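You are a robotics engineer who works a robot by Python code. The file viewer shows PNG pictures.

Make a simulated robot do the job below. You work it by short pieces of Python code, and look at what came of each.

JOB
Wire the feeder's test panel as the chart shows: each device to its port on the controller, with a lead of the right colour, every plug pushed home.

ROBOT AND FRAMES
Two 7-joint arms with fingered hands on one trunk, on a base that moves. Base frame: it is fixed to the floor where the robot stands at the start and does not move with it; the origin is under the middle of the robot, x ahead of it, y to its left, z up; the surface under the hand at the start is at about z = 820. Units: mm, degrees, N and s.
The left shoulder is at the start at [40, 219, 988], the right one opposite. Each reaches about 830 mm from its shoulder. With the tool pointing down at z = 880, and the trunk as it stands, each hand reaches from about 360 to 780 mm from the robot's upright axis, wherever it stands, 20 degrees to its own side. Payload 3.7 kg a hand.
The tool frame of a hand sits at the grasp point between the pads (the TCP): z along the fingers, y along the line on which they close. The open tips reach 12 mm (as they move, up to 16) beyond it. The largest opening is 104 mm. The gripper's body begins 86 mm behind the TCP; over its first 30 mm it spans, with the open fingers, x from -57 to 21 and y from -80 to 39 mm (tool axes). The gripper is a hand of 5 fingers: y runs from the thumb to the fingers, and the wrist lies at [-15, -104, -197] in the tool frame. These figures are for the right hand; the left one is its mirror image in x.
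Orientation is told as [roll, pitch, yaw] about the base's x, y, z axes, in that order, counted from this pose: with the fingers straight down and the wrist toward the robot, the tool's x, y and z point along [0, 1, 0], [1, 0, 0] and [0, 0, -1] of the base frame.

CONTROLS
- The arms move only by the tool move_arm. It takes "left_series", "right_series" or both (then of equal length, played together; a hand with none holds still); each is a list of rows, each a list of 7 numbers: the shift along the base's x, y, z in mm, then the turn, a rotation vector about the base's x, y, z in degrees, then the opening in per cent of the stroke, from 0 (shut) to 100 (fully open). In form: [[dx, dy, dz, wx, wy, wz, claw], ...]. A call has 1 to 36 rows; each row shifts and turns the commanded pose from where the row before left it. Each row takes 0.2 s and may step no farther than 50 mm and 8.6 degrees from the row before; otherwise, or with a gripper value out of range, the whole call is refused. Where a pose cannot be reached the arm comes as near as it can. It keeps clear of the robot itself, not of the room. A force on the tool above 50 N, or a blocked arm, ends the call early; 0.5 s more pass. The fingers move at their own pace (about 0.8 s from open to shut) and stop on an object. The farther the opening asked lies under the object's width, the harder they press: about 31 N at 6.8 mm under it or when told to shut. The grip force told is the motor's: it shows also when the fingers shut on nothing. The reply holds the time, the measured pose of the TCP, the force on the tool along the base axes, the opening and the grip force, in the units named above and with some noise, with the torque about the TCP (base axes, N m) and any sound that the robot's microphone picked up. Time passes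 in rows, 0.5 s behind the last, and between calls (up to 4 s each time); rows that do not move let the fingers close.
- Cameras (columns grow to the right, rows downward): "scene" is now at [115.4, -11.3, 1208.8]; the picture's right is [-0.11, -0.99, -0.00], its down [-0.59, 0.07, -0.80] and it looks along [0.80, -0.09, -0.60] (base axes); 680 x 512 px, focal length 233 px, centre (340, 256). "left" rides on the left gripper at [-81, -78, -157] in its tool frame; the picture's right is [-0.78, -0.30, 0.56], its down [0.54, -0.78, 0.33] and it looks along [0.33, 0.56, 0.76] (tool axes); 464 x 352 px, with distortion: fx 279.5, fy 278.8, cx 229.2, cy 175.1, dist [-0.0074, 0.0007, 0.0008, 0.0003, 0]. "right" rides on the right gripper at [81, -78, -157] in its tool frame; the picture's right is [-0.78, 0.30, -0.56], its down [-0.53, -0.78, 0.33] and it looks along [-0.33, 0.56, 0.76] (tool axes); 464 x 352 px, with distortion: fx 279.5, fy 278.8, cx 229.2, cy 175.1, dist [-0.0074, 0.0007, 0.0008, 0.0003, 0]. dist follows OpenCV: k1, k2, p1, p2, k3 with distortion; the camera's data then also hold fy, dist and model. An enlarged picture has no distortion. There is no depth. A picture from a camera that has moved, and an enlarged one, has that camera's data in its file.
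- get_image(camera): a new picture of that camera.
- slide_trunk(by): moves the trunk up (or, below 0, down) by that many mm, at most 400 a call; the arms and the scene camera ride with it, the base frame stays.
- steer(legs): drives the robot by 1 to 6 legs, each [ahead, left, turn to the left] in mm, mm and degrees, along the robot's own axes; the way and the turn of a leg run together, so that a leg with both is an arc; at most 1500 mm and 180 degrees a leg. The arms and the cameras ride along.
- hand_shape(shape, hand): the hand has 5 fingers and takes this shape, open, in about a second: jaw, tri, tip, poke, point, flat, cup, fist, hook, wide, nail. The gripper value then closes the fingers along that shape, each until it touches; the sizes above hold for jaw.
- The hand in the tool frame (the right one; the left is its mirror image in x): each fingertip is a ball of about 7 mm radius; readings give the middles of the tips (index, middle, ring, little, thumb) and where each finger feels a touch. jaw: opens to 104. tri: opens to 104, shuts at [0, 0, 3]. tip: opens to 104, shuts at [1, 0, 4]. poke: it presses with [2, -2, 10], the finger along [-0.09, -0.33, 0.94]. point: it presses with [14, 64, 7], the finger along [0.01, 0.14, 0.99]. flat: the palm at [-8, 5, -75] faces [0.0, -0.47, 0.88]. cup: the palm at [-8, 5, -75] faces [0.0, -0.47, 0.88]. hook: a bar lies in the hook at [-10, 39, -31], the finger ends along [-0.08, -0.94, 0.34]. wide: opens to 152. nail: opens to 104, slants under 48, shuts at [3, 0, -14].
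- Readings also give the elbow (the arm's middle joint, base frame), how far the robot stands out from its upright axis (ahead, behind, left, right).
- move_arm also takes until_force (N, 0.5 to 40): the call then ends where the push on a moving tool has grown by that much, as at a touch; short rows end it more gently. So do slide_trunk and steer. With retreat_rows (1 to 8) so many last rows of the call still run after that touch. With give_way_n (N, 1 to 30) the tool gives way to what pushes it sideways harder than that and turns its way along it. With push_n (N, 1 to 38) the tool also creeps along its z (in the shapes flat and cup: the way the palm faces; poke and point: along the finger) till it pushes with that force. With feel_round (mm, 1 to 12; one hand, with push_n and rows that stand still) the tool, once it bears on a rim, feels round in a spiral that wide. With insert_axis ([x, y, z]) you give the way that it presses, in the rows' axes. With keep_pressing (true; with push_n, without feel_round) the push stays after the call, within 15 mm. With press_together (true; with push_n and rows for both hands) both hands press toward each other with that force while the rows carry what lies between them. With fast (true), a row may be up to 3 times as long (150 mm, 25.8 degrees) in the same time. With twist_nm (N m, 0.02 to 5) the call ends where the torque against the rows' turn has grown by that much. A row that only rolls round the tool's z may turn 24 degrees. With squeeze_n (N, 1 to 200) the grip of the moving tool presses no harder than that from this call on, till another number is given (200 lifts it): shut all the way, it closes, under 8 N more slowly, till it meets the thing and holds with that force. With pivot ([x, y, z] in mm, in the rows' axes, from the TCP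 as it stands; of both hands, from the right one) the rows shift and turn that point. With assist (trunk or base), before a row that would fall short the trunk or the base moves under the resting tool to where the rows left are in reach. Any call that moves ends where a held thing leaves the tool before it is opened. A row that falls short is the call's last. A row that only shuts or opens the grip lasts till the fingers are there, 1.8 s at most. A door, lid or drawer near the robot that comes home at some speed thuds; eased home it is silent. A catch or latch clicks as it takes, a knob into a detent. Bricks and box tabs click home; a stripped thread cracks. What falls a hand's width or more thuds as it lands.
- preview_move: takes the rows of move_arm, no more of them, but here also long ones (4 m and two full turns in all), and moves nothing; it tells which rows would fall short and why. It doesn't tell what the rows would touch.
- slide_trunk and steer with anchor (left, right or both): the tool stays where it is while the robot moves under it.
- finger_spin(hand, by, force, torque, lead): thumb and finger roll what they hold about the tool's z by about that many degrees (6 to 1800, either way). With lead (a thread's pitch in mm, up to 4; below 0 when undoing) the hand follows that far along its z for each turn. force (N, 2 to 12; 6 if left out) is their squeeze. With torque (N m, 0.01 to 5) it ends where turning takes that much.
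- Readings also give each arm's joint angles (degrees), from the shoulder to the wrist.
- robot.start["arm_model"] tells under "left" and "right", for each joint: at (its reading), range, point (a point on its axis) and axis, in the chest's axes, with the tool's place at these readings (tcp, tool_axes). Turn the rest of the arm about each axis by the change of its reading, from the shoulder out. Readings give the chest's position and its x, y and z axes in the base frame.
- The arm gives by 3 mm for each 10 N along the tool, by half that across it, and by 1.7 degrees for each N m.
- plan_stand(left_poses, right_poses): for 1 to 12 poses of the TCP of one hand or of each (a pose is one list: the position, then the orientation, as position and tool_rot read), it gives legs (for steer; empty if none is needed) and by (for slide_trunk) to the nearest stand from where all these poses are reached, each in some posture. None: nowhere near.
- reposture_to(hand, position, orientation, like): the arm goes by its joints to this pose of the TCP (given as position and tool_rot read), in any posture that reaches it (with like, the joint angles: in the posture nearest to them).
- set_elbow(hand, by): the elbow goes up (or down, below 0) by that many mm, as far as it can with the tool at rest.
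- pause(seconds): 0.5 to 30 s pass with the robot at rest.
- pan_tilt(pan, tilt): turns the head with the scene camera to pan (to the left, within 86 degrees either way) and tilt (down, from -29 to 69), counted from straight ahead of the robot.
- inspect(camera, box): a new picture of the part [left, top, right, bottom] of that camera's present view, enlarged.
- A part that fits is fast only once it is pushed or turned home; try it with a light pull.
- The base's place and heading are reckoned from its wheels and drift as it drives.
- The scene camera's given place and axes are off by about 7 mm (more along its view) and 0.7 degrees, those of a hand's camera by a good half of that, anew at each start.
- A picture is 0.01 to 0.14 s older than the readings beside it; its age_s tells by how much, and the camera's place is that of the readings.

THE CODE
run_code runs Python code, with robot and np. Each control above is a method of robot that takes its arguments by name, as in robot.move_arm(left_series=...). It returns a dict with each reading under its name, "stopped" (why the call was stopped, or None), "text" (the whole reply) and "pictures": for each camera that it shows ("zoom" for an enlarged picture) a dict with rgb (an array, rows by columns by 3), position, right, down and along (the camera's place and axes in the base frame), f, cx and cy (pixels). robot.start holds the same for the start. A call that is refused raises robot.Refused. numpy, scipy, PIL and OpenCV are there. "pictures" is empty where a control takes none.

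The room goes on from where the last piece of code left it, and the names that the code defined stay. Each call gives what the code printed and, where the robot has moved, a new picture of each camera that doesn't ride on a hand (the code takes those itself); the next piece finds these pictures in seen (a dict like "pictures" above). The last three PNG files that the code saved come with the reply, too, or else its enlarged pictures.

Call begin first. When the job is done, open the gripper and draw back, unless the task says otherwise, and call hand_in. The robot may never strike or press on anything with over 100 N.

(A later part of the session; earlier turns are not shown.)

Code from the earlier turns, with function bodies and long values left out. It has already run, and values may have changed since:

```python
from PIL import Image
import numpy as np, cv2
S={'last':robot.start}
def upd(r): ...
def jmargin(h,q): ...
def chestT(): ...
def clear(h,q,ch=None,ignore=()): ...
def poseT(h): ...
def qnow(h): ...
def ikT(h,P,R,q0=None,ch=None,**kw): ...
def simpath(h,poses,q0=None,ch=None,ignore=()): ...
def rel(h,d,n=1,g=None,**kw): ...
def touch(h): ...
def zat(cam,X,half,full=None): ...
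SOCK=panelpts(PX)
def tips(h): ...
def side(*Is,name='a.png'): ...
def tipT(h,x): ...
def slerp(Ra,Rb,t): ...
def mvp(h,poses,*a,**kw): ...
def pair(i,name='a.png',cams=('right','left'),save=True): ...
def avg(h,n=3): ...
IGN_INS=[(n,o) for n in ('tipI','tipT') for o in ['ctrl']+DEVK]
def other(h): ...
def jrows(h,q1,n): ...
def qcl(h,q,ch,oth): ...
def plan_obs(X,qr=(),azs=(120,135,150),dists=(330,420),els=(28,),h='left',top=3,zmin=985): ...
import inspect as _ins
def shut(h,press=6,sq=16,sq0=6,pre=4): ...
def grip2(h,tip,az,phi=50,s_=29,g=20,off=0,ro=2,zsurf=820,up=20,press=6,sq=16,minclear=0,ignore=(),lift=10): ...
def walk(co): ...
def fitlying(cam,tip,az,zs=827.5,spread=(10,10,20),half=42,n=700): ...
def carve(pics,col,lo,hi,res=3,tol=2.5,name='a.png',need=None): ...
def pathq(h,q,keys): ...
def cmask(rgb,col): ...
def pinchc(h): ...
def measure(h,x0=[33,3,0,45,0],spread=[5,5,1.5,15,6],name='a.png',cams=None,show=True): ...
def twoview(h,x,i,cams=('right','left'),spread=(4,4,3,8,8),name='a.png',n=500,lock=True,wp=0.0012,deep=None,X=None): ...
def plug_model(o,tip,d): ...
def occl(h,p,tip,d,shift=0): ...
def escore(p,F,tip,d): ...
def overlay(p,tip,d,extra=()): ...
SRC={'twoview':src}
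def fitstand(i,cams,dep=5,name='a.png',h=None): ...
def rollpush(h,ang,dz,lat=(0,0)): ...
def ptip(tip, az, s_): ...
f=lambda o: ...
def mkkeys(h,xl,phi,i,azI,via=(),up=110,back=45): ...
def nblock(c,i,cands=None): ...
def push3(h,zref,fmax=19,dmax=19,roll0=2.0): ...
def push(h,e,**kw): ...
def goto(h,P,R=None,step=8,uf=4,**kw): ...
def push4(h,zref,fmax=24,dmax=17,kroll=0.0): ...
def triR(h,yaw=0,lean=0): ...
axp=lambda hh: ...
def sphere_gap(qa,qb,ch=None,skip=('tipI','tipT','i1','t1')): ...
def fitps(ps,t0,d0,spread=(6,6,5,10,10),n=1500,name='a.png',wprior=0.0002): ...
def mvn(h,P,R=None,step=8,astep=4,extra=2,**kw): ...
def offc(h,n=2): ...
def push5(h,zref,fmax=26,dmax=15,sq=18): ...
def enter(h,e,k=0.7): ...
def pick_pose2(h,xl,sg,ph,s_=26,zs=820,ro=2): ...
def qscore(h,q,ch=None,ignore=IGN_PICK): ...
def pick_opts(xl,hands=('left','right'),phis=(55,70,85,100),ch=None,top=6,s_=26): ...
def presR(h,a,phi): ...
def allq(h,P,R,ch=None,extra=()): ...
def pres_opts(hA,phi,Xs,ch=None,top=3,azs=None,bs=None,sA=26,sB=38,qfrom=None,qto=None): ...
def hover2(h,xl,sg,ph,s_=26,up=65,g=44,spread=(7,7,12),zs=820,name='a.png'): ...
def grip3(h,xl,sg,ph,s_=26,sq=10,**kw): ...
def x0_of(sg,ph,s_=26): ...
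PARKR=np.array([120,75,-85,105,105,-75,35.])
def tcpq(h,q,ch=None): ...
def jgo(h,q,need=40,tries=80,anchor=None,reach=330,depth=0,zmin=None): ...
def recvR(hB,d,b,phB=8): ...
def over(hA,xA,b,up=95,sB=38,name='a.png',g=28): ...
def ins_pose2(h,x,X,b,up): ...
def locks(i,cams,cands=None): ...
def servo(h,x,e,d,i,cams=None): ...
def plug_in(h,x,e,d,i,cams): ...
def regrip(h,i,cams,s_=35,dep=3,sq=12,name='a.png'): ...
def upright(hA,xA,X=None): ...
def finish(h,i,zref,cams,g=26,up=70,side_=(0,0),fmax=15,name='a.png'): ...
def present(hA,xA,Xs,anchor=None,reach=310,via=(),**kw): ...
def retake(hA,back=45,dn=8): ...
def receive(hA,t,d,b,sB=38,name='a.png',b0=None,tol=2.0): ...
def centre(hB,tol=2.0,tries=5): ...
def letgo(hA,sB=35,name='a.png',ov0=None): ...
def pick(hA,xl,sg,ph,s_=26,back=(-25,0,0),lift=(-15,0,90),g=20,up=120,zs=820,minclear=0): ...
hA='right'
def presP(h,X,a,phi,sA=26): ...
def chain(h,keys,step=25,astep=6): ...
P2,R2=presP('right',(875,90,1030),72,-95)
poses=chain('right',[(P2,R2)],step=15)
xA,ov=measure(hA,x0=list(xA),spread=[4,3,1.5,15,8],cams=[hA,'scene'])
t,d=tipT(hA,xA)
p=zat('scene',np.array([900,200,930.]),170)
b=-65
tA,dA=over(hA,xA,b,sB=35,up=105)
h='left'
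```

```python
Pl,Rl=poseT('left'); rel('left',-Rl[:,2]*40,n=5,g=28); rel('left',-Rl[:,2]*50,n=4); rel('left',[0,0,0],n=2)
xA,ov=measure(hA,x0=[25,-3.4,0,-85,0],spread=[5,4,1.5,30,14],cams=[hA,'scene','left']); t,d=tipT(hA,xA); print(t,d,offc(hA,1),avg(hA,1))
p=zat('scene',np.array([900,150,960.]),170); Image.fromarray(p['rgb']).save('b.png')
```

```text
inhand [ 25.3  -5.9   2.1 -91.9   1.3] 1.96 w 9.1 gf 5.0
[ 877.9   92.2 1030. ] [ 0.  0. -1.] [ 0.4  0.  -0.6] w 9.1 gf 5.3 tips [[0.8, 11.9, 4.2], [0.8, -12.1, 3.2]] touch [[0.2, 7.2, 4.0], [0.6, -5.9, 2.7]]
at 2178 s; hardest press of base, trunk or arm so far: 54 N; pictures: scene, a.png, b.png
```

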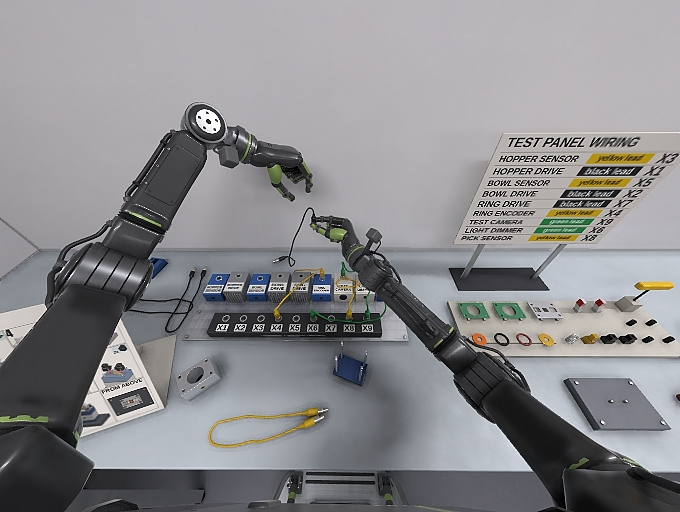

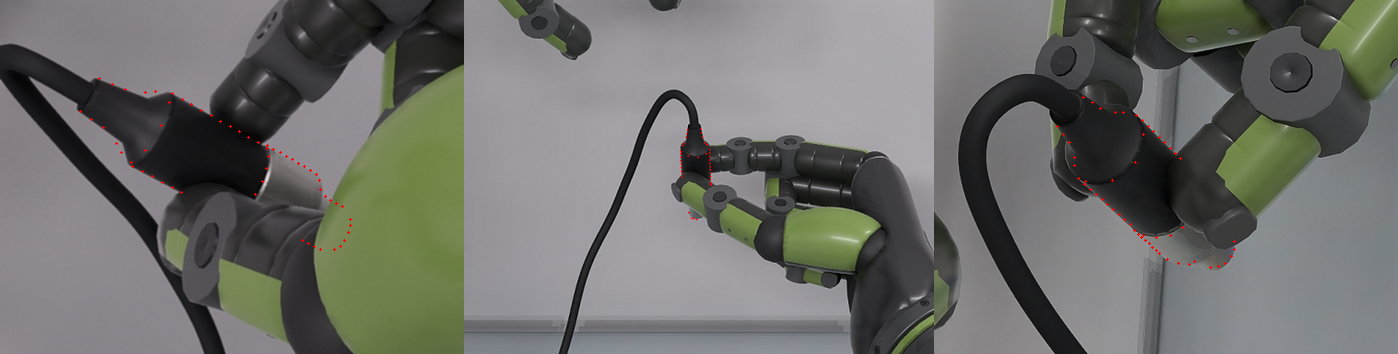

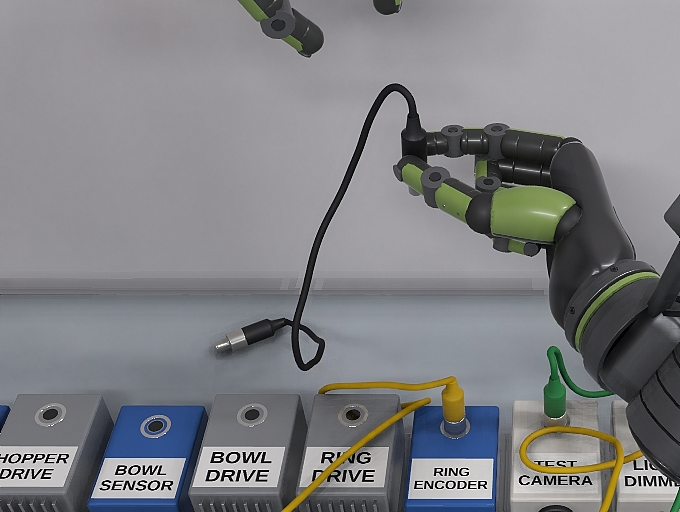

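```python
SRC['receive2']='''def pinchT(h,n=3):
    A=[]
    for k in range(n):
        upd(robot.pause(seconds=0.5)); P,R=poseT(h); ti,tt=tips(h); c=(ti+tt)/2; t=touch(h)
        if t and t[0] is not None and t[4] is not None: c=c+((np.array(t[0])+t[4])/2-c)*[1,0,1]*0.9
        A.append(P+R@c)
    return np.mean(A,0)
def receive(hA,t,d,b,sB=35,name='a.png',b0=None,tol=2.0):
    hB=other(hA); R=recvR(hB,d,b); C=np.array([0.5 if hB=='right' else -0.5,0,3.4])
    w=pinchT(hA)-t; sA=-(w@d); w=w-d*(w@d); t=t+w*0.9; print('  axis shift',w,'sA %.1f'%sA); P=t-d*sB-R@C
    if b0 is not None:
        Rq=recvR(hB,d,b0); Pq=t-d*sB-Rq@C; mvn(hB,poseT(hB)[0],Rq,astep=7,g=26,extra=0); mvn(hB,Pq-d*45,Rq,step=14,extra=0); mvn(hB,Pq-d*17,Rq,extra=0)
    else: mvn(hB,P-d*45,R,step=14,g=26)
    mvn(hB,P-d*15,R)
    ps=[zat(hB,t-d*30,34),zat('scene',t-d*40,45),zat(hA,t-d*30,34)]
    for p in ps: occl(hA,p,t,d)
    t2,d2,ov=fitps(ps,t,d,spread=(3,3,2,5,5),name=None,wprior=0.001)
    dl=(d-d2)*(sB-sA); dl-=d*(dl@d); dl=dl*min(1,2.5/max(np.linalg.norm(dl),1e-3)); P=P+dl*0.7; print('  corr',dl)
    mvn(hB,P,R,step=5); ee=P-np.mean([(upd(robot.pause(seconds=0.5)),poseT(hB)[0])[1] for k in range(2)],0)
    if np.linalg.norm(ee)>0.6: rel(hB,ee*0.8,n=2)
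    if not centre(hB,tol):
        side(*ov[:2],zat(hB,t-d*30,40)['rgb'],name=name); print('  A:',avg(hA,1)); return None
    return letgo(hA,sB,name,ov[0])
def centre(hB,tol=2.0,tries=4):
    R=poseT(hB)[1]
    for k in range(tries):
        r=rel(hB,[0,0,0],g=0,n=5,squeeze_n=4); oc=offc(hB); print('  try',k,'off',oc,avg(hB,1))
        if oc is None: return False
        if abs(oc[0])<tol+0.5:
            r=rel(hB,[0,0,0],g=0,n=3,squeeze_n=10); oc=offc(hB,3); print('   held',oc,avg(hB,1))
            if oc is None: return False
            if abs(oc[0])<tol and r[hB+'_grip_width']>4.5 and S['last'][hB+'_gripper_force']>8: return True
        rel(hB,[0,0,0],g=24); rel(hB,R[:,0]*np.clip(oc[0]*0.4,-2.5,2.5),n=1); rel(hB,[0,0,0],n=2)
    return False
'''
exec(SRC['receive2'])
b=-72
x=receive(hA,t,d,b,sB=35); h='left'; print(offc(h,1))
```

```text
axis shift [-2.6 -1.7 -0.2] sA 25.5
plug [ 878.9   92.2 1030.2] [   6.    4. -100.] sc 0.63
  corr [-0.3  0.1 -0. ]
  try 0 off [5.9 0.  4. ] w 5.2 gf 4.1 tips [[-1.3, 9.1, 5.1], [-0.4, -13.8, 3.1]] touch [[1.3, 6.0, 6.4], [1.2, -9.6, 3.8]]
  try 1 off [5.  0.  1.9] w 0.0 gf 4.3 tips [[-1.0, 7.0, 4.6], [-0.3, -14.3, 3.9]] touch [[0.9, 6.4, 5.6], [2.1, -9.1, 4.3]]
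  try 2 off [2.  0.  2.8] w 7.6 gf 3.7 tips [[-0.6, 8.2, 4.5], [-0.7, -16.4, 3.8]] touch [[0.5, 7.7, 8.0], [0.3, -10.8, 3.0]]
   held [ 0.3  0.  -0.1] w 8.4 gf 10.0 tips [[-2.2, 7.6, 4.9], [0.6, -16.5, 3.3]] touch [[-0.7, 6.4, 6.5], [-1.0, -11.1, 2.0]]
  alone w 8.4 gf 4.5 tips [[-1.0, 7.8, 3.9], [-0.7, -17.4, 2.8]] touch [[-1.8, 3.5, 4.0], [-0.3, -10.8, 2.8]]
inhand [37.6 -2.  -3.1 10.4  0.4] 1.01 w 8.4 gf 4.5
[-2.   0.   0.2]
at 2213 s; hardest press of base, trunk or arm so far: 54 N; pictures: scene, a.png
```

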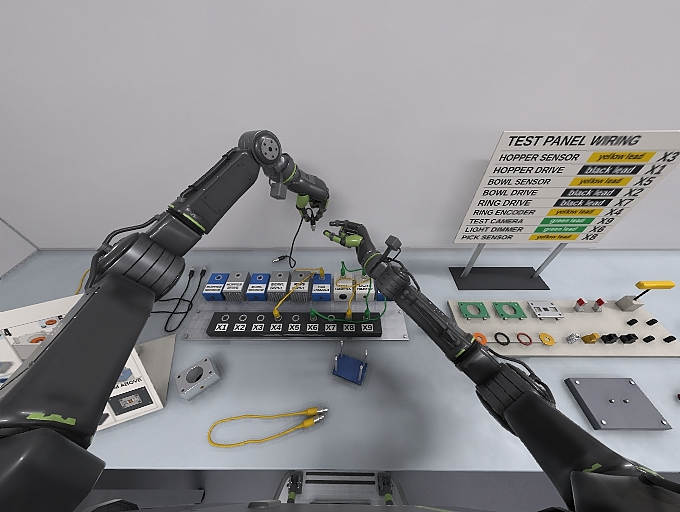

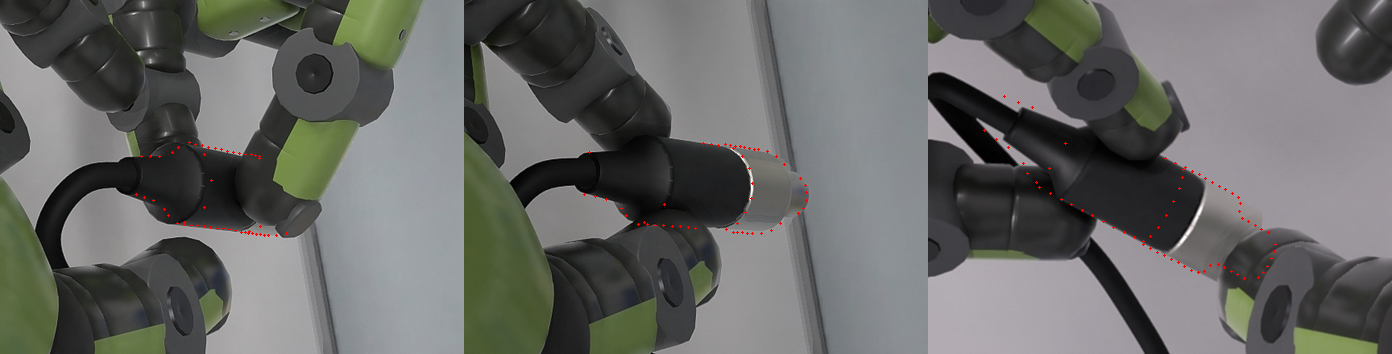

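```python
i=13; cams=('left','right','scene')
Pi,Ri=ins_pose2(h,x,SOCK[i],-65,14); qi,e_=ikT(h,Pi,Ri,qnow(h)); print(Pi,np.round(qi).astype(int),e_,jmargin(h,qi),clear(h,qi,ignore=IGN_INS))
ob=plan_obs(SOCK[i],[qi,qnow(h)],azs=(-110,-122,-135,-150),dists=(380,450),els=(27,35),h='right',top=5)
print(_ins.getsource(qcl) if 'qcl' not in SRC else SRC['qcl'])
```

```text
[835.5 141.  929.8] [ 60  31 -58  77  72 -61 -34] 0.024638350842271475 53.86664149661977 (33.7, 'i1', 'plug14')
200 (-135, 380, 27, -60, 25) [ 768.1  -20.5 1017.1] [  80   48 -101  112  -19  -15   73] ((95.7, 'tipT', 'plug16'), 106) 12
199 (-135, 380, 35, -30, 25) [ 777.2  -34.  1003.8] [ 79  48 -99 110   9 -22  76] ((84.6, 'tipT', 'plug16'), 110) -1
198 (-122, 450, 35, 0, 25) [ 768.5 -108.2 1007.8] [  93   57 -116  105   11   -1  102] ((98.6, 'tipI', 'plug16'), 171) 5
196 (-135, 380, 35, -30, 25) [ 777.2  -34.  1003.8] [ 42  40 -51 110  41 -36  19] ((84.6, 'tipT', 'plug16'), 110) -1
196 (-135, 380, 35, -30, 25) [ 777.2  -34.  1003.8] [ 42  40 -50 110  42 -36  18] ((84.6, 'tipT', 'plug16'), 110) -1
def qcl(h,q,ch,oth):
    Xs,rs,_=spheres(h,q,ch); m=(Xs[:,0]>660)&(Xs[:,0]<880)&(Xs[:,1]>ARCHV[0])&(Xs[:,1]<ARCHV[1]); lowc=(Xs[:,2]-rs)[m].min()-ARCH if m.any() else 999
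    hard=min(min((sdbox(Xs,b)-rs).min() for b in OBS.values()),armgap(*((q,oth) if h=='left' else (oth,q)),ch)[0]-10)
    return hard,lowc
at 2213 s; hardest press of base, trunk or arm so far: 54 N; pictures: none, as the robot has not moved
```

```python
Pr,Rr=poseT('right'); rel('right',-Rr[:,2]*50,n=3)
jgo('right',ob[2][8],zmin=995); print(offc(h,1))
SHIFT={}; locks(i,('right','scene'))
mvn(h,Pi+[15,0,50],Ri,step=20,astep=6,extra=0); mvn(h,Pi,Ri,step=12); locks(i,('left',))
x,e,d,o=twoview(h,x,i,cams=cams); print(offc(h,1),avg(h,1))
```

```text
via [ 24  43 -37  99  14  -4  97] [ 54.8 -29.4]
right T [ 768.7 -108.8 1007.1] F [0.2 1.  0.4] w 25.2 gf 0.0 q [  93   58 -116  106   19    0   94] clr (102.4, 'tipI', 'plug16') []
[-0.6  0.   1.1]
  lock right 0.42 [-1.8  0.8 -0.4]
  lock scene 0.34 [-0.1  0.1 -0.1]
  lock left on 12 0.37 [-1.7 -0.4 -1.2]
[('left', 0.25, [-1.7, -0.4, -1.2]), ('right', 0.32, [-1.8, 0.6, -0.6]), ('scene', 0.27, [-0.1, 0.1, -0.1])] 
  tip-sock [-0.9  1.1  9.2] tilt [-0.9  1.7] sc 0.62 x [41.9  0.5 -2.9 10.6 -1.7]
[-0.2  0.   0. ] w 7.9 gf 3.8 tips [[-1.6, 8.8, 4.5], [-0.7, -17.4, 2.8]] touch [[-2.2, 3.9, 3.6], [-1.2, -10.9, 3.3]]
at 2225 s; hardest press of base, trunk or arm so far: 54 N; pictures: scene, a.png
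```

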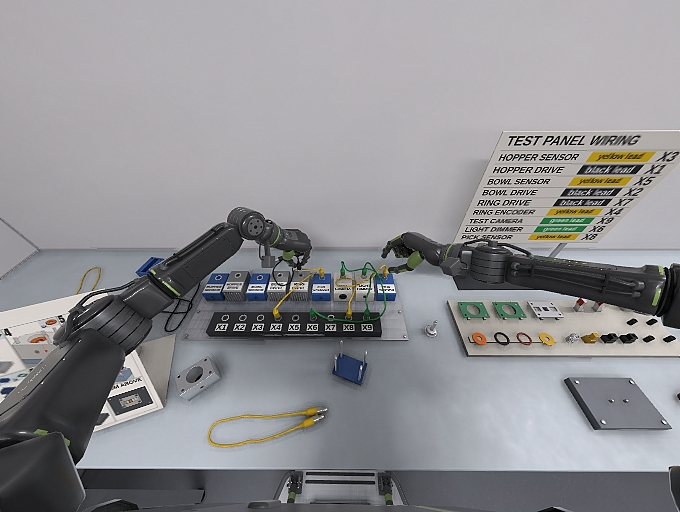

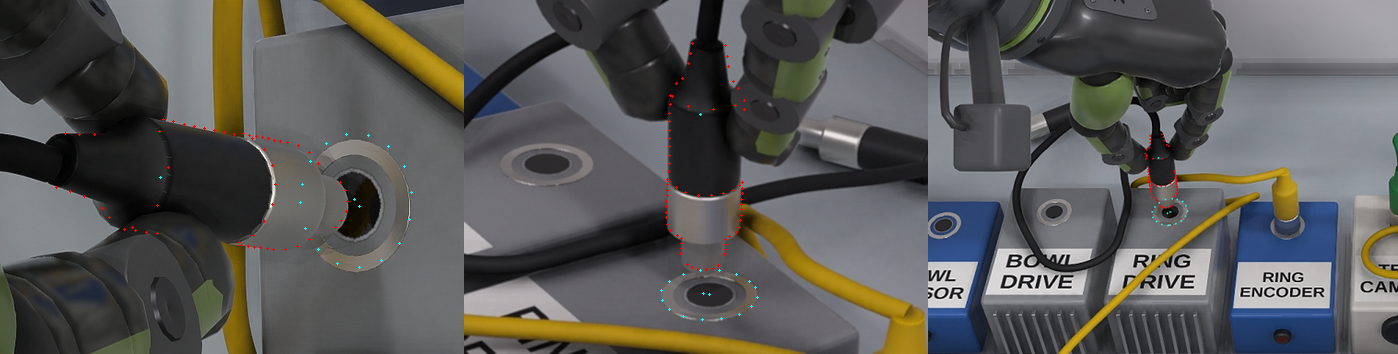

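```python
snap,x,zref=plug_in(h,x,e,d,i,cams)
if snap: print(finish(h,i,zref,cams,up=90))
```

```text
[('left', 0.23, [-1.7, -0.4, -1.2]), ('right', 0.26, [-1.9, 0.7, -0.6]), ('scene', 0.2, [-0.1, 0.1, -0.1])] 
  tip-sock [-0.5 -0.6  4.9] tilt [0.  0.6] sc 0.65 x [40.4 -1.4 -2.5 10.5 -1.7]
  enter depth 0.9 [] w 8.4 [0.  0.8 1.7]
at 2228 s; hardest press of base, trunk or arm so far: 54 N; pictures: scene, a.png, b.png
```

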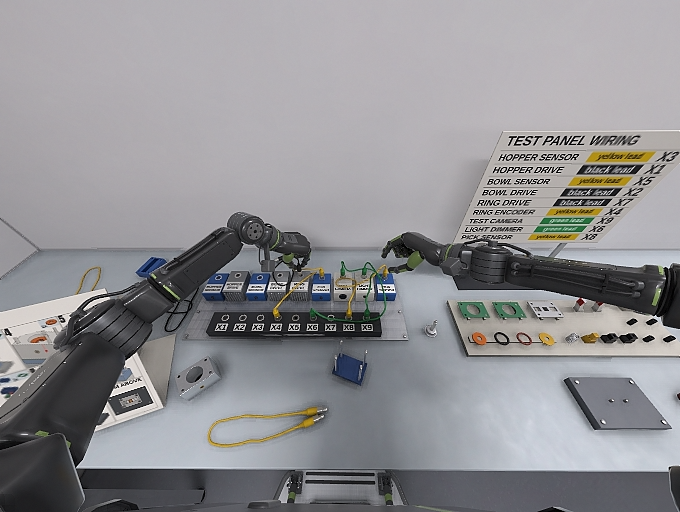

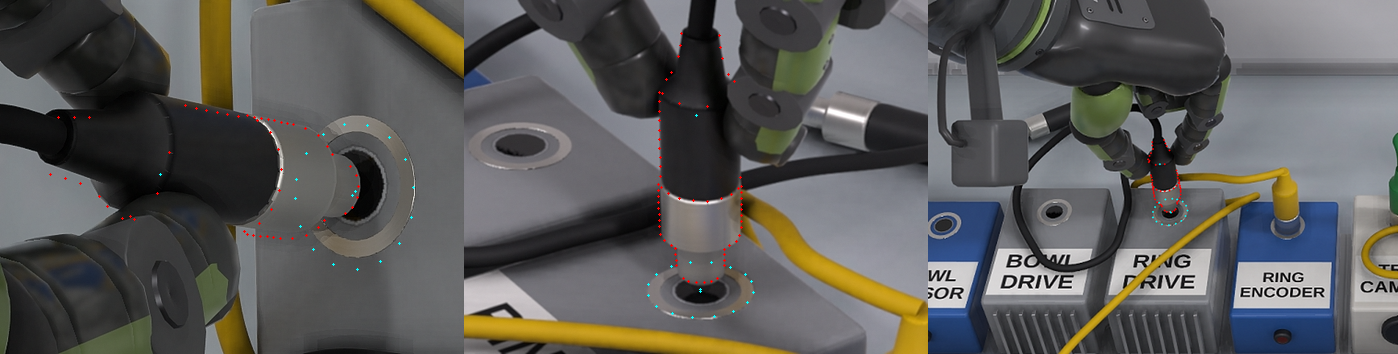

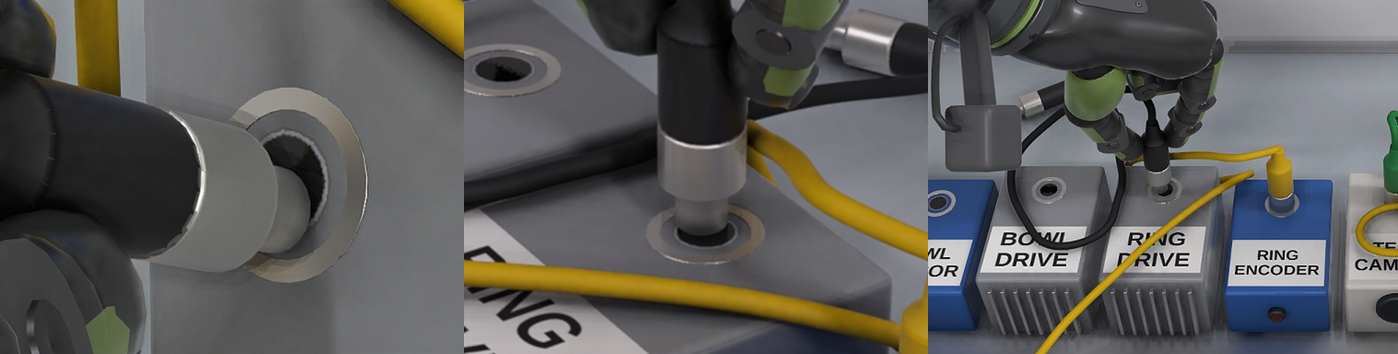

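```python
rel(h,[0,0,5],n=2); rel(h,[-2,-3.2,2],n=2); rel(h,[0,0,0],n=2)
x,e,d,o=twoview(h,x,i,cams=cams,spread=(2.5,2.5,2,3,3),n=300,kp=1); print(offc(h,1),avg(h,1))
pair(i,name='b.png',cams=cams)
```

```text
[('left', 0.25, [-1.7, -0.4, -1.2]), ('right', 0.3, [-1.9, 0.7, -0.5]), ('scene', 0.22, [-0.1, 0.1, -0.1])] 
  tip-sock [-2.1 -2.6  7. ] tilt [0.8 1.3] sc 0.63 x [40.2  0.5 -2.7  9.5 -1.9]
[-1.2  0.   0.6] w 8.5 gf 4.4 tips [[-1.6, 8.1, 3.8], [0.8, -16.9, 3.5]] touch [[-2.4, 3.7, 4.1], [0.4, -10.6, 3.2]]
at 2231 s; hardest press of base, trunk or arm so far: 54 N; pictures: scene, a.png, b.png
```

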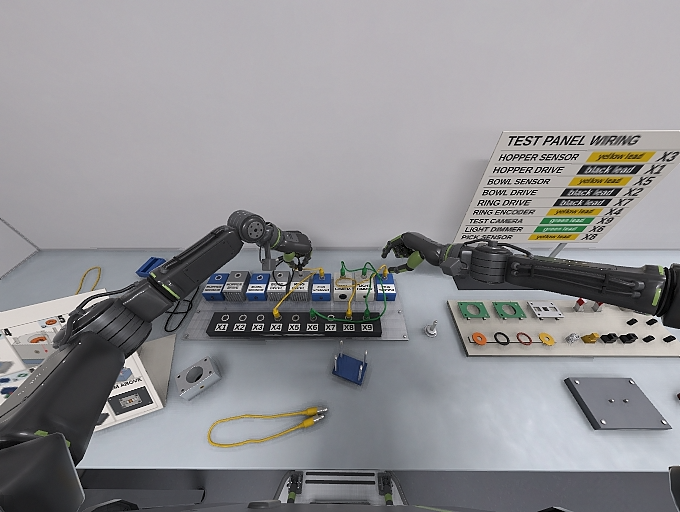

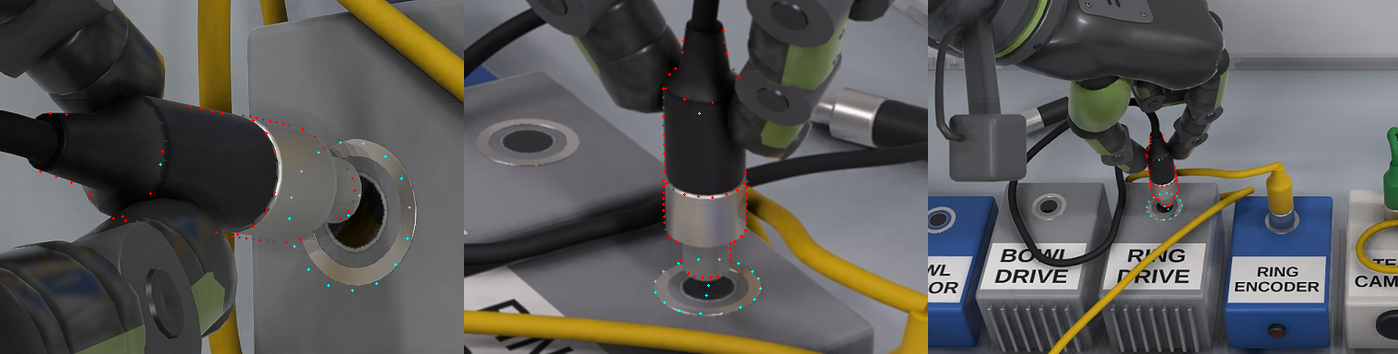

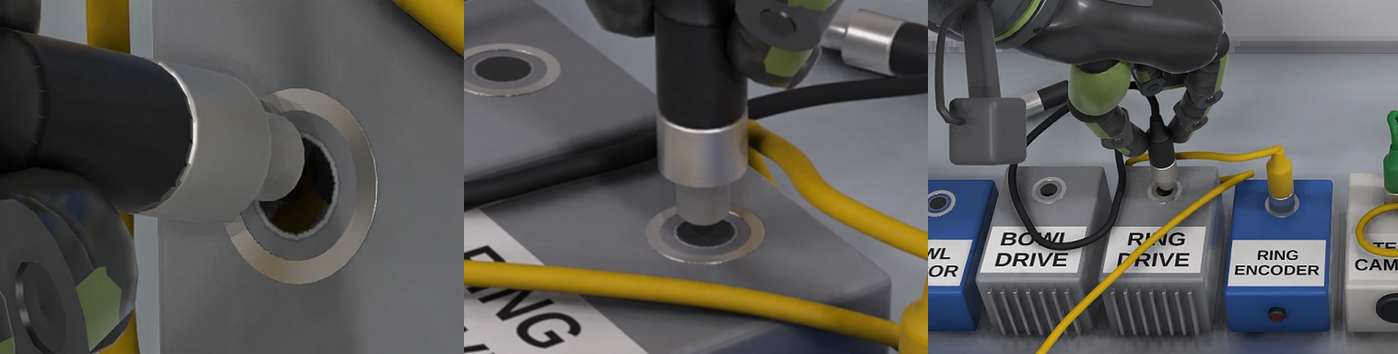

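```python
s=SRC['twoview'] if 'twoview' in SRC else _ins.getsource(twoview)
s=s.replace("if pk>0.25:","if pk>(0.25 if (c,i) not in SHIFT else 0.18):").replace("else 6)","else 4.5)"); SRC['twoview']=s; exec(s)
x,e,d,o=twoview(h,x,i,cams=cams,spread=(2,2,2,3,3),n=300,kp=2,name=None)
x,e,d=servo(h,x,e,d,i,cams); print(e)
```

```text
[('left', 0.25, [-1.2, 0.3, -1.0]), ('right', 0.3, [-1.9, 0.7, -0.5]), ('scene', 0.22, [-0.3, 0.2, -0.2])] 
  tip-sock [-2.  -2.2  6.7] tilt [0.1 0.9] sc 0.68 x [40.8  0.5 -2.5 10.3 -1.9]
[('left', 0.21, [-2.6, 0.1, -1.9]), ('right', 0.27, [-1.9, 0.7, -0.6]), ('scene', 0.19, [-0.4, 0.2, -0.3])] 
  tip-sock [ 0.3 -0.6  2.2] tilt [-0.  0.] sc 0.72 x [40.3  0.4 -3.  10.3 -1.7]
[ 0.3 -0.6  2.2]
at 2232 s; hardest press of base, trunk or arm so far: 54 N; pictures: scene, a.png
```

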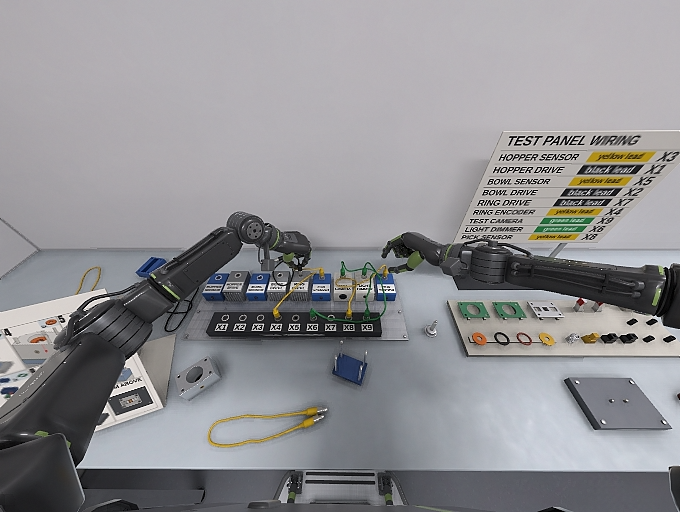

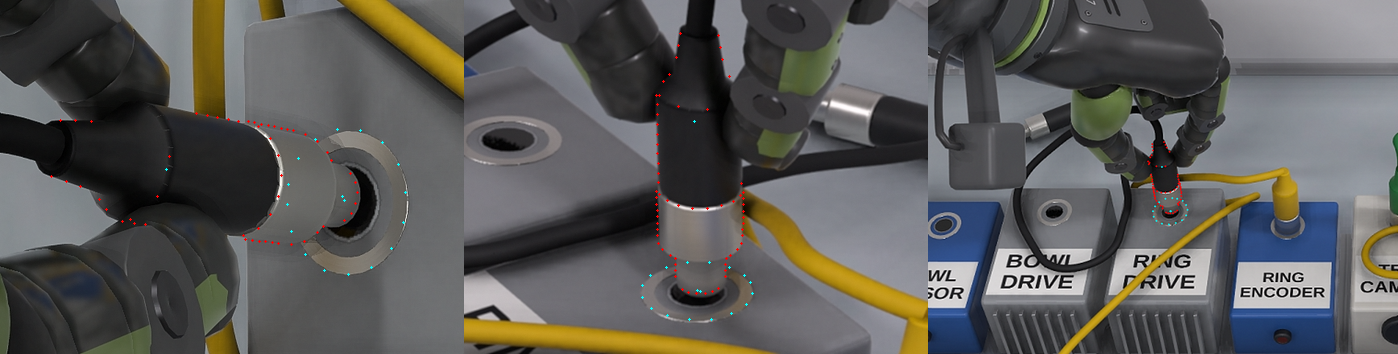

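```python
zref,dep=enter(h,e); snap=push5(h,zref) if dep>1.8 else False
pair(i,name='b.png',cams=cams)
if snap: print(finish(h,i,zref,cams,up=90))
```

```text
enter depth 3.5 [] w 8.5 [-0.6 -0.4  1.7]
  push 3.6 F [ 0.6 -1.8  1.1] [] w 7.3 12.7 x -9.5 2.3 tx [-8.0, -0.8] 
  push 4.0 F [-0.5 -0.3  3.6] [] w 5.1 13.5 x -2.4 3.8 tx [-3.8, 3.4] 
  push 6.1 F [ 0.2 -0.8  5.8] [] w 5.1 12.9 x -2.4 3.8 tx [-3.0, 2.6] 
  push 6.3 F [-0.6 -1.2  4.8] [] w 5.1 12.7 x -2.4 3.8 tx [-3.7, 3.5] 
  push 8.5 F [-0.9 -1.1  5.2] [] w 4.2 13.4 x -0.8 5.8 tx [-0.5, 3.3] 
  push 8.8 F [-0.5 -1.4  7.5] [] w 4.2 13.1 x -0.8 5.8 tx [-0.9, 3.2] 
  push 9.6 F [-0.3 -0.7  9.9] [] w 4.2 12.5 x -0.8 5.8 tx [-1.4, 4.2] 
  push 10.3 F [-1.9 -0.6 11.3] [] w 4.2 13.0 x -0.7 6.1 tx [-1.4, 4.2] 
  push 10.1 F [ 0.5 -1.5 12.3] [] w 4.2 13.4 x -0.7 6.1 tx [-0.5, 5.6] 
  push 10.6 F [-0.1  0.1 14.2] [] w 4.2 12.6 x -0.7 6.1 tx [-0.9, 5.2] 
  push 11.2 F [-0.5  0.6 13.8] [] w 4.2 12.8 x -0.7 6.1 tx [-0.6, 5.6] 
  push 14.2 F [ 0.2 -0.3 13.1] ['heard: snap'] w 4.2 13.6 x -0.7 6.1 tx [-1.5, 4.4] 
  seat 15.5 [-1.7  0.6 15.6] []
  sounds [] [] []
standing [-1.9 -0.4  9.4 -2.2  3. ] 0.73
[-1.9 -0.4  9.4 -2.2  3. ]
at 2256 s; hardest press of base, trunk or arm so far: 54 N; pictures: scene, b.png, a.png
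```

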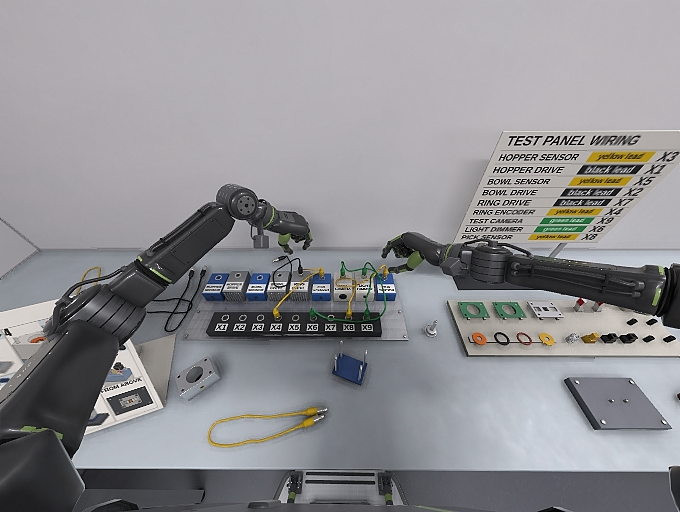

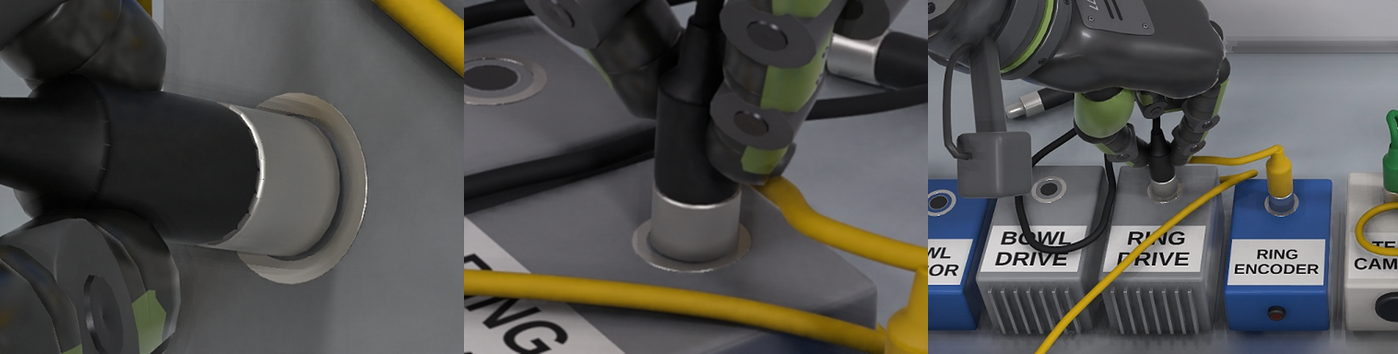

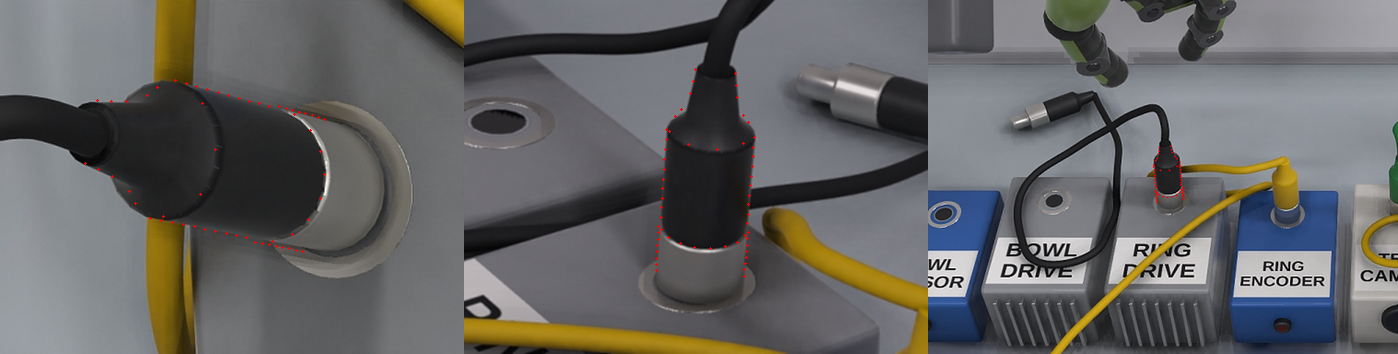

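```python
rel('left',[0,0,70],n=3)
rel('right',[0,-20,70],n=3); jgo('right',PARKR)
xl,ov=fitlying('scene',(920,268),130,spread=(20,20,20),half=55); side(ov,name='a.png')
po=pick_opts(xl,hands=('left','right'),top=10,phis=(70,85,100))
p=zat('scene',np.array([790,100,860.]),170); Image.fromarray(p['rgb']).save('b.png')
```

```text
via [125  58 -97 112  72 -41  59] [91.3 75.7]
right T [ 688.8 -277.9 1264.1] F [-0.   0.2 -0.7] w 25.4 gf 0.0 q [117  75 -81 105 104 -76  36] clr (117.2, 'i2', 'chart') []
lying [942.1 268.3 119. ] 0.76
97 ('left', -1, 70) [  73   21 -103   38   69  -30   72] 36 (9.2, 'i2', 'wall')
81 ('left', -1, 85) [ 66   8 -60  22  33 -49  53] 20 (3.1, 'i2', 'wall')
at 2261 s; hardest press of base, trunk or arm so far: 54 N; pictures: scene, a.png, b.png
```

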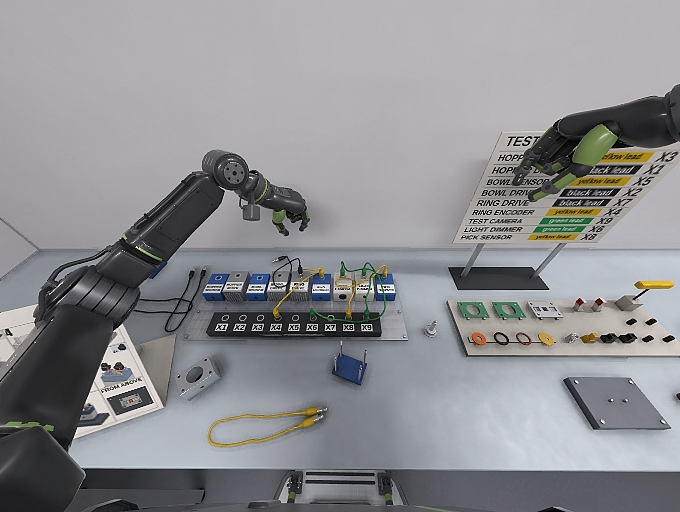

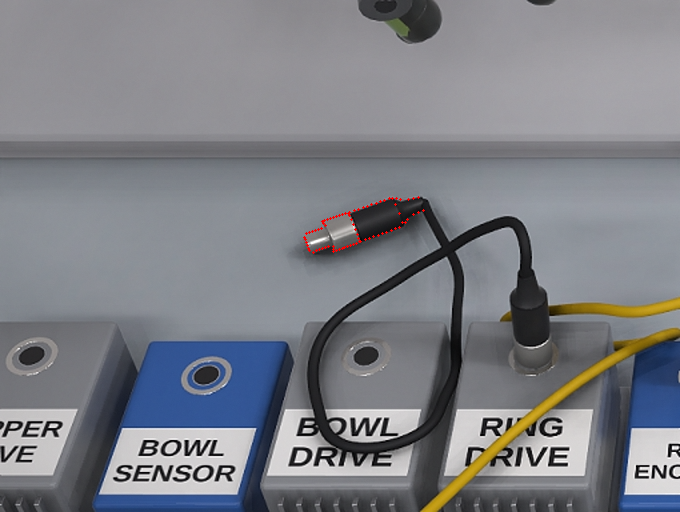

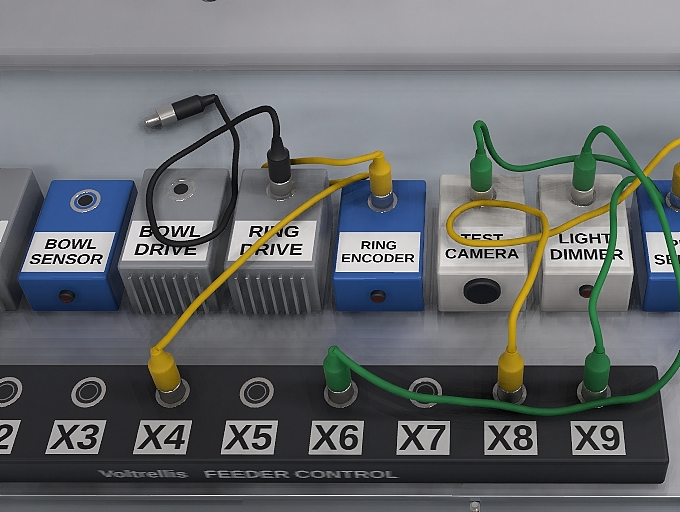

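```python
hA='left'; sg,ph=-1,74
xA=pick(hA,xl,sg,ph,back=(-35,0,0),lift=(-20,10,90),up=130)
```

```text
left T [917.9 247.6 964.7] F [-1.1 -0.3 -0.9] w 26.5 gf 0.0 q [ 51  16 -21  69  16 -78  47] clr (44.1, 'i2', 'wall') []
lying [940.7 271.  119.9] 0.78
down err [0.  0.4 0.3] [[4.3, 18.4, 11.3], None, None, None, None] True F [ 0.5 -0.   2.1]
  shut w 10.1 9.5 F [1.2 1.7 5.9] z 832.7 [[1.1, 9.7, 6.5], None, None, None, [-1.0, -5.8, 3.0]]
  lifted w 9.4 gf 5.6 tips [[-0.8, 13.0, 4.4], [-1.1, -12.5, 3.5]] touch [[0.5, 7.1, 3.6], [-1.3, -5.9, 3.4]]
w 8.6 gf 5.6 tips [[-0.8, 13.0, 4.4], [0.0, -11.6, 3.7]] touch [[0.9, 7.7, 3.9], [-0.8, -5.8, 3.0]] [-1.6  0.   0.4]
inhand [  22.6   -3.5    1.9 -109.4    4.5] 1.26 w 9.6 gf 5.4
at 2278 s; hardest press of base, trunk or arm so far: 54 N; pictures: scene, a.png
```

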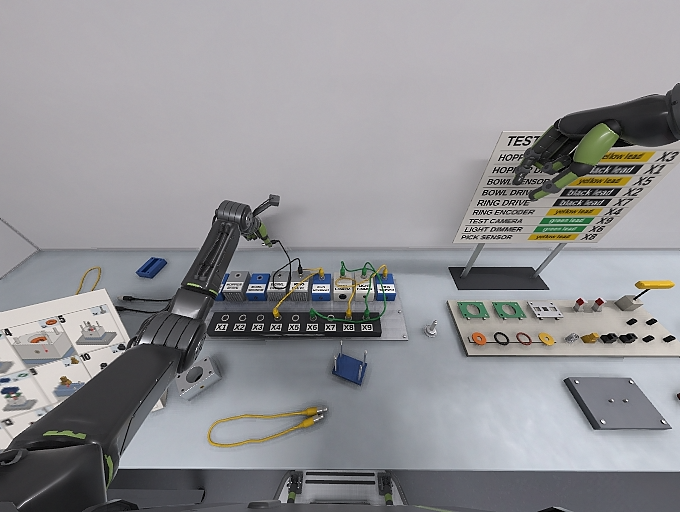

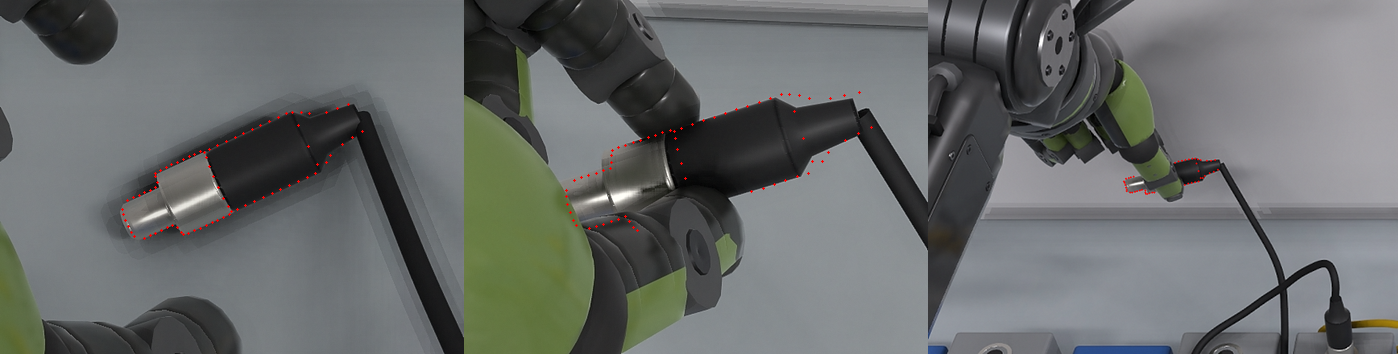

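```python
P0,R0_=poseT('left')
K1=presP('left',(800,130,1200),-60,-95); K2=presP('left',(725,40,1035),-70,-95)
keys=[((900,240,1040),slerp(R0_,K1[1],0.3)),K1]; poses=chain('left',keys,step=20); print(simpath('left',poses)); print(simpath('left',chain('left',keys+[K2],step=20)))
mvp('left',poses,extra=2); print(avg(hA,1),offc(hA,1))
p=zat('scene',np.array([800,130,1050.]),230); Image.fromarray(p['rgb']).save('b.png')
```

```text
{'err': np.float64(0.0), 'jm': 20, 'dj': 5, 'clear': (35.7, 'i2', 'wall'), 'q': array([ 27.,  -3.,   6., 122.,  31., -61.,  72.])}
{'err': np.float64(0.0), 'jm': 19, 'dj': 5, 'clear': (35.7, 'i2', 'wall'), 'q': array([ -1.,  -0.,  -8., 119.,  50., -33.,  50.])}
sim err 0.0 jm 20 dj 5 (35.7, 'i2', 'wall') [ 27  -3   6 122  31 -61  72]
left T [ 798.1  134.1 1224.7] F [-0.7 -0.8  0. ] w 9.6 gf 5.5 q [ 27  12  -4 122  30 -52  89] clr (51.4, 'fore', 'alu') []
w 9.6 gf 5.2 tips [[-0.8, 13.0, 4.4], [-1.0, -11.8, 2.4]] touch [[-0.3, 8.1, 4.0], [-2.3, -6.1, 3.0]] [-1.4  0.  -0.7]
at 2283 s; hardest press of base, trunk or arm so far: 54 N; pictures: scene, b.png
```

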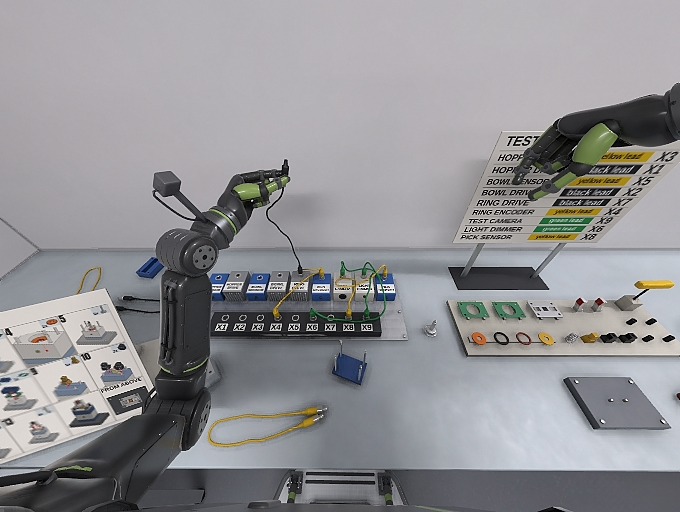

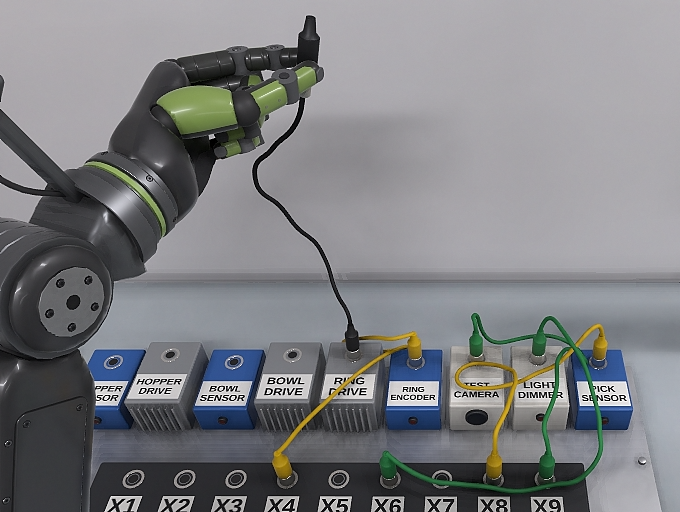

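```python
K2=presP('left',(725,40,1035),-70,-95)
mvp('left',chain('left',[K2],step=18),extra=2)
xA,ov=measure(hA,x0=[24,-3.4,0,-100,0],spread=[4,3,1.5,18,8],cams=[hA,'scene'],name=None); t,d=tipT(hA,xA); print(t,d,offc(hA,1))
b=100
tA,dA=over(hA,xA,b,sB=35,up=105); print(tA,dA,offc(hA,1))
p=zat('scene',np.array([760,60,960.]),170); Image.fromarray(p['rgb']).save('b.png')
```

```text
sim err 0.0 jm 21 dj 3 (42.5, 'fore', 'table') [  2  14 -19 118  36 -22  75]
left T [ 722.4   41.8 1059.5] F [ 0.3  0.1 -0.7] w 8.5 gf 5.6 q [  2  14 -19 119  33 -22  78] clr (52.2, 'fore', 'table') []
inhand [  21.5   -7.3    4.6 -109.7    3.5] 1.38 w 8.5 gf 5.6
[ 728.4   42.4 1036.9] [-0.   0.3 -1. ] [0.4 0.  0.7]
right T [ 729.3   31.8 1224.3] F [-0.2 -0.4 -0.9] w 28.3 gf 0.0 q [ 88  23 -57  80 111 -77 -41] clr (148.0, 'fore', 'chart') []
plug [ 725.    42.7 1041.2] [ -3.  26. -97.] sc 0.57
[ 725.    42.7 1041.2] [-0.   0.3 -1. ] [ 0.1  0.  -0.7]
at 2291 s; hardest press of base, trunk or arm so far: 54 N; pictures: scene, a.png, b.png
```

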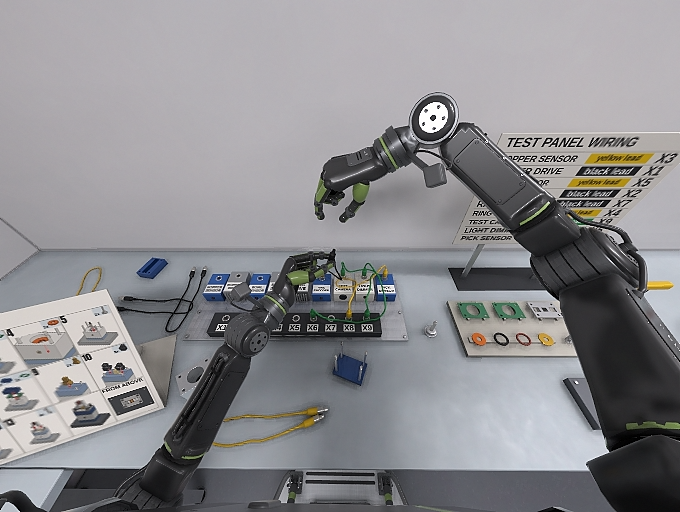

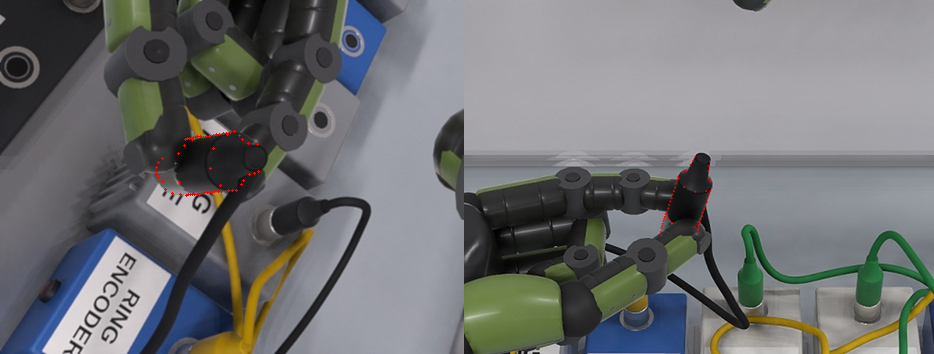

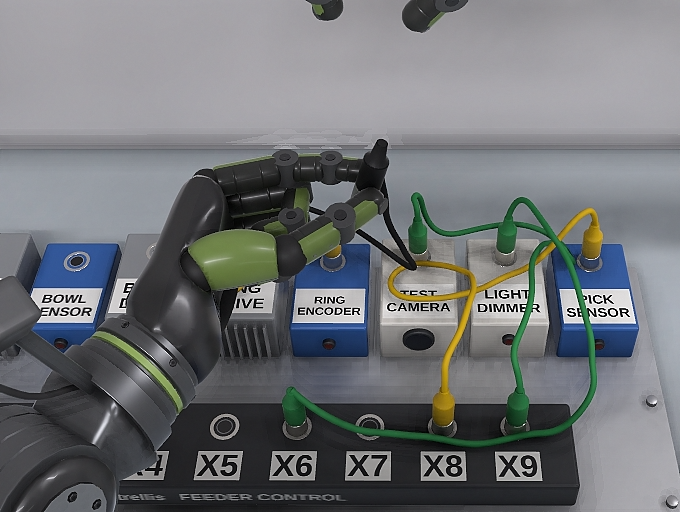

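```python
s=SRC['receive2']
s=s.replace("t=t+w*0.9;","tk=t+w; t=t+w*0.4;")
s=s.replace("dl=(d-d2)*(sB-sA); dl-=d*(dl@d); dl=dl*min(1,2.5/max(np.linalg.norm(dl),1e-3)); P=P+dl*0.7; print('  corr',dl)",
"ck=tk-d*sA-d2*(sB-sA)-(t-d*sB); cc=t2-d2*sB-(t-d*sB); dl=0.35*ck+0.65*cc; dl-=d*(dl@d); dl=dl*min(1,3.5/max(np.linalg.norm(dl),1e-3)); P=P+dl; print('  corr',dl,'kin',R.T@(ck-dl),'cam',R.T@(cc-dl))")
SRC['receive2']=s; exec(s)
x=receive(hA,tA,dA,b,sB=34); h='right'; print(offc(h,1))
```

```text
axis shift [-1.6  2.5  0.7] sA 19.2
plug [ 726.2   46.5 1038.4] [ -7.  32. -94.] sc 0.50
  corr [ 2.1 -0.  -0.1] kin [ 2.3  1.  -0.3] cam [-0.7 -0.6  3.9]
  try 0 off [-0.4  0.   0.4] w 10.8 gf 3.8 tips [[1.4, 12.1, 4.1], [0.0, -13.0, 2.8]] touch [[-0.2, 6.6, 3.6], [1.3, -7.3, 2.8]]
   held [-0.3  0.  -1.3] w 7.7 gf 10.1 tips [[1.1, 11.6, 3.8], [0.1, -11.8, 3.9]] touch [[0.9, 6.9, 4.2], [1.5, -6.5, 3.6]]
  alone w 7.7 gf 10.4 tips [[1.1, 11.6, 3.8], [0.1, -11.8, 3.9]] touch [[0.4, 7.4, 4.9], [1.0, -6.6, 2.9]]
inhand [41.7  3.5  2.3  5.4 -1. ] 1.15 w 7.7 gf 10.4
[-0.2 -0.   0. ]
at 2310 s; hardest press of base, trunk or arm so far: 54 N; pictures: scene, a.png
```

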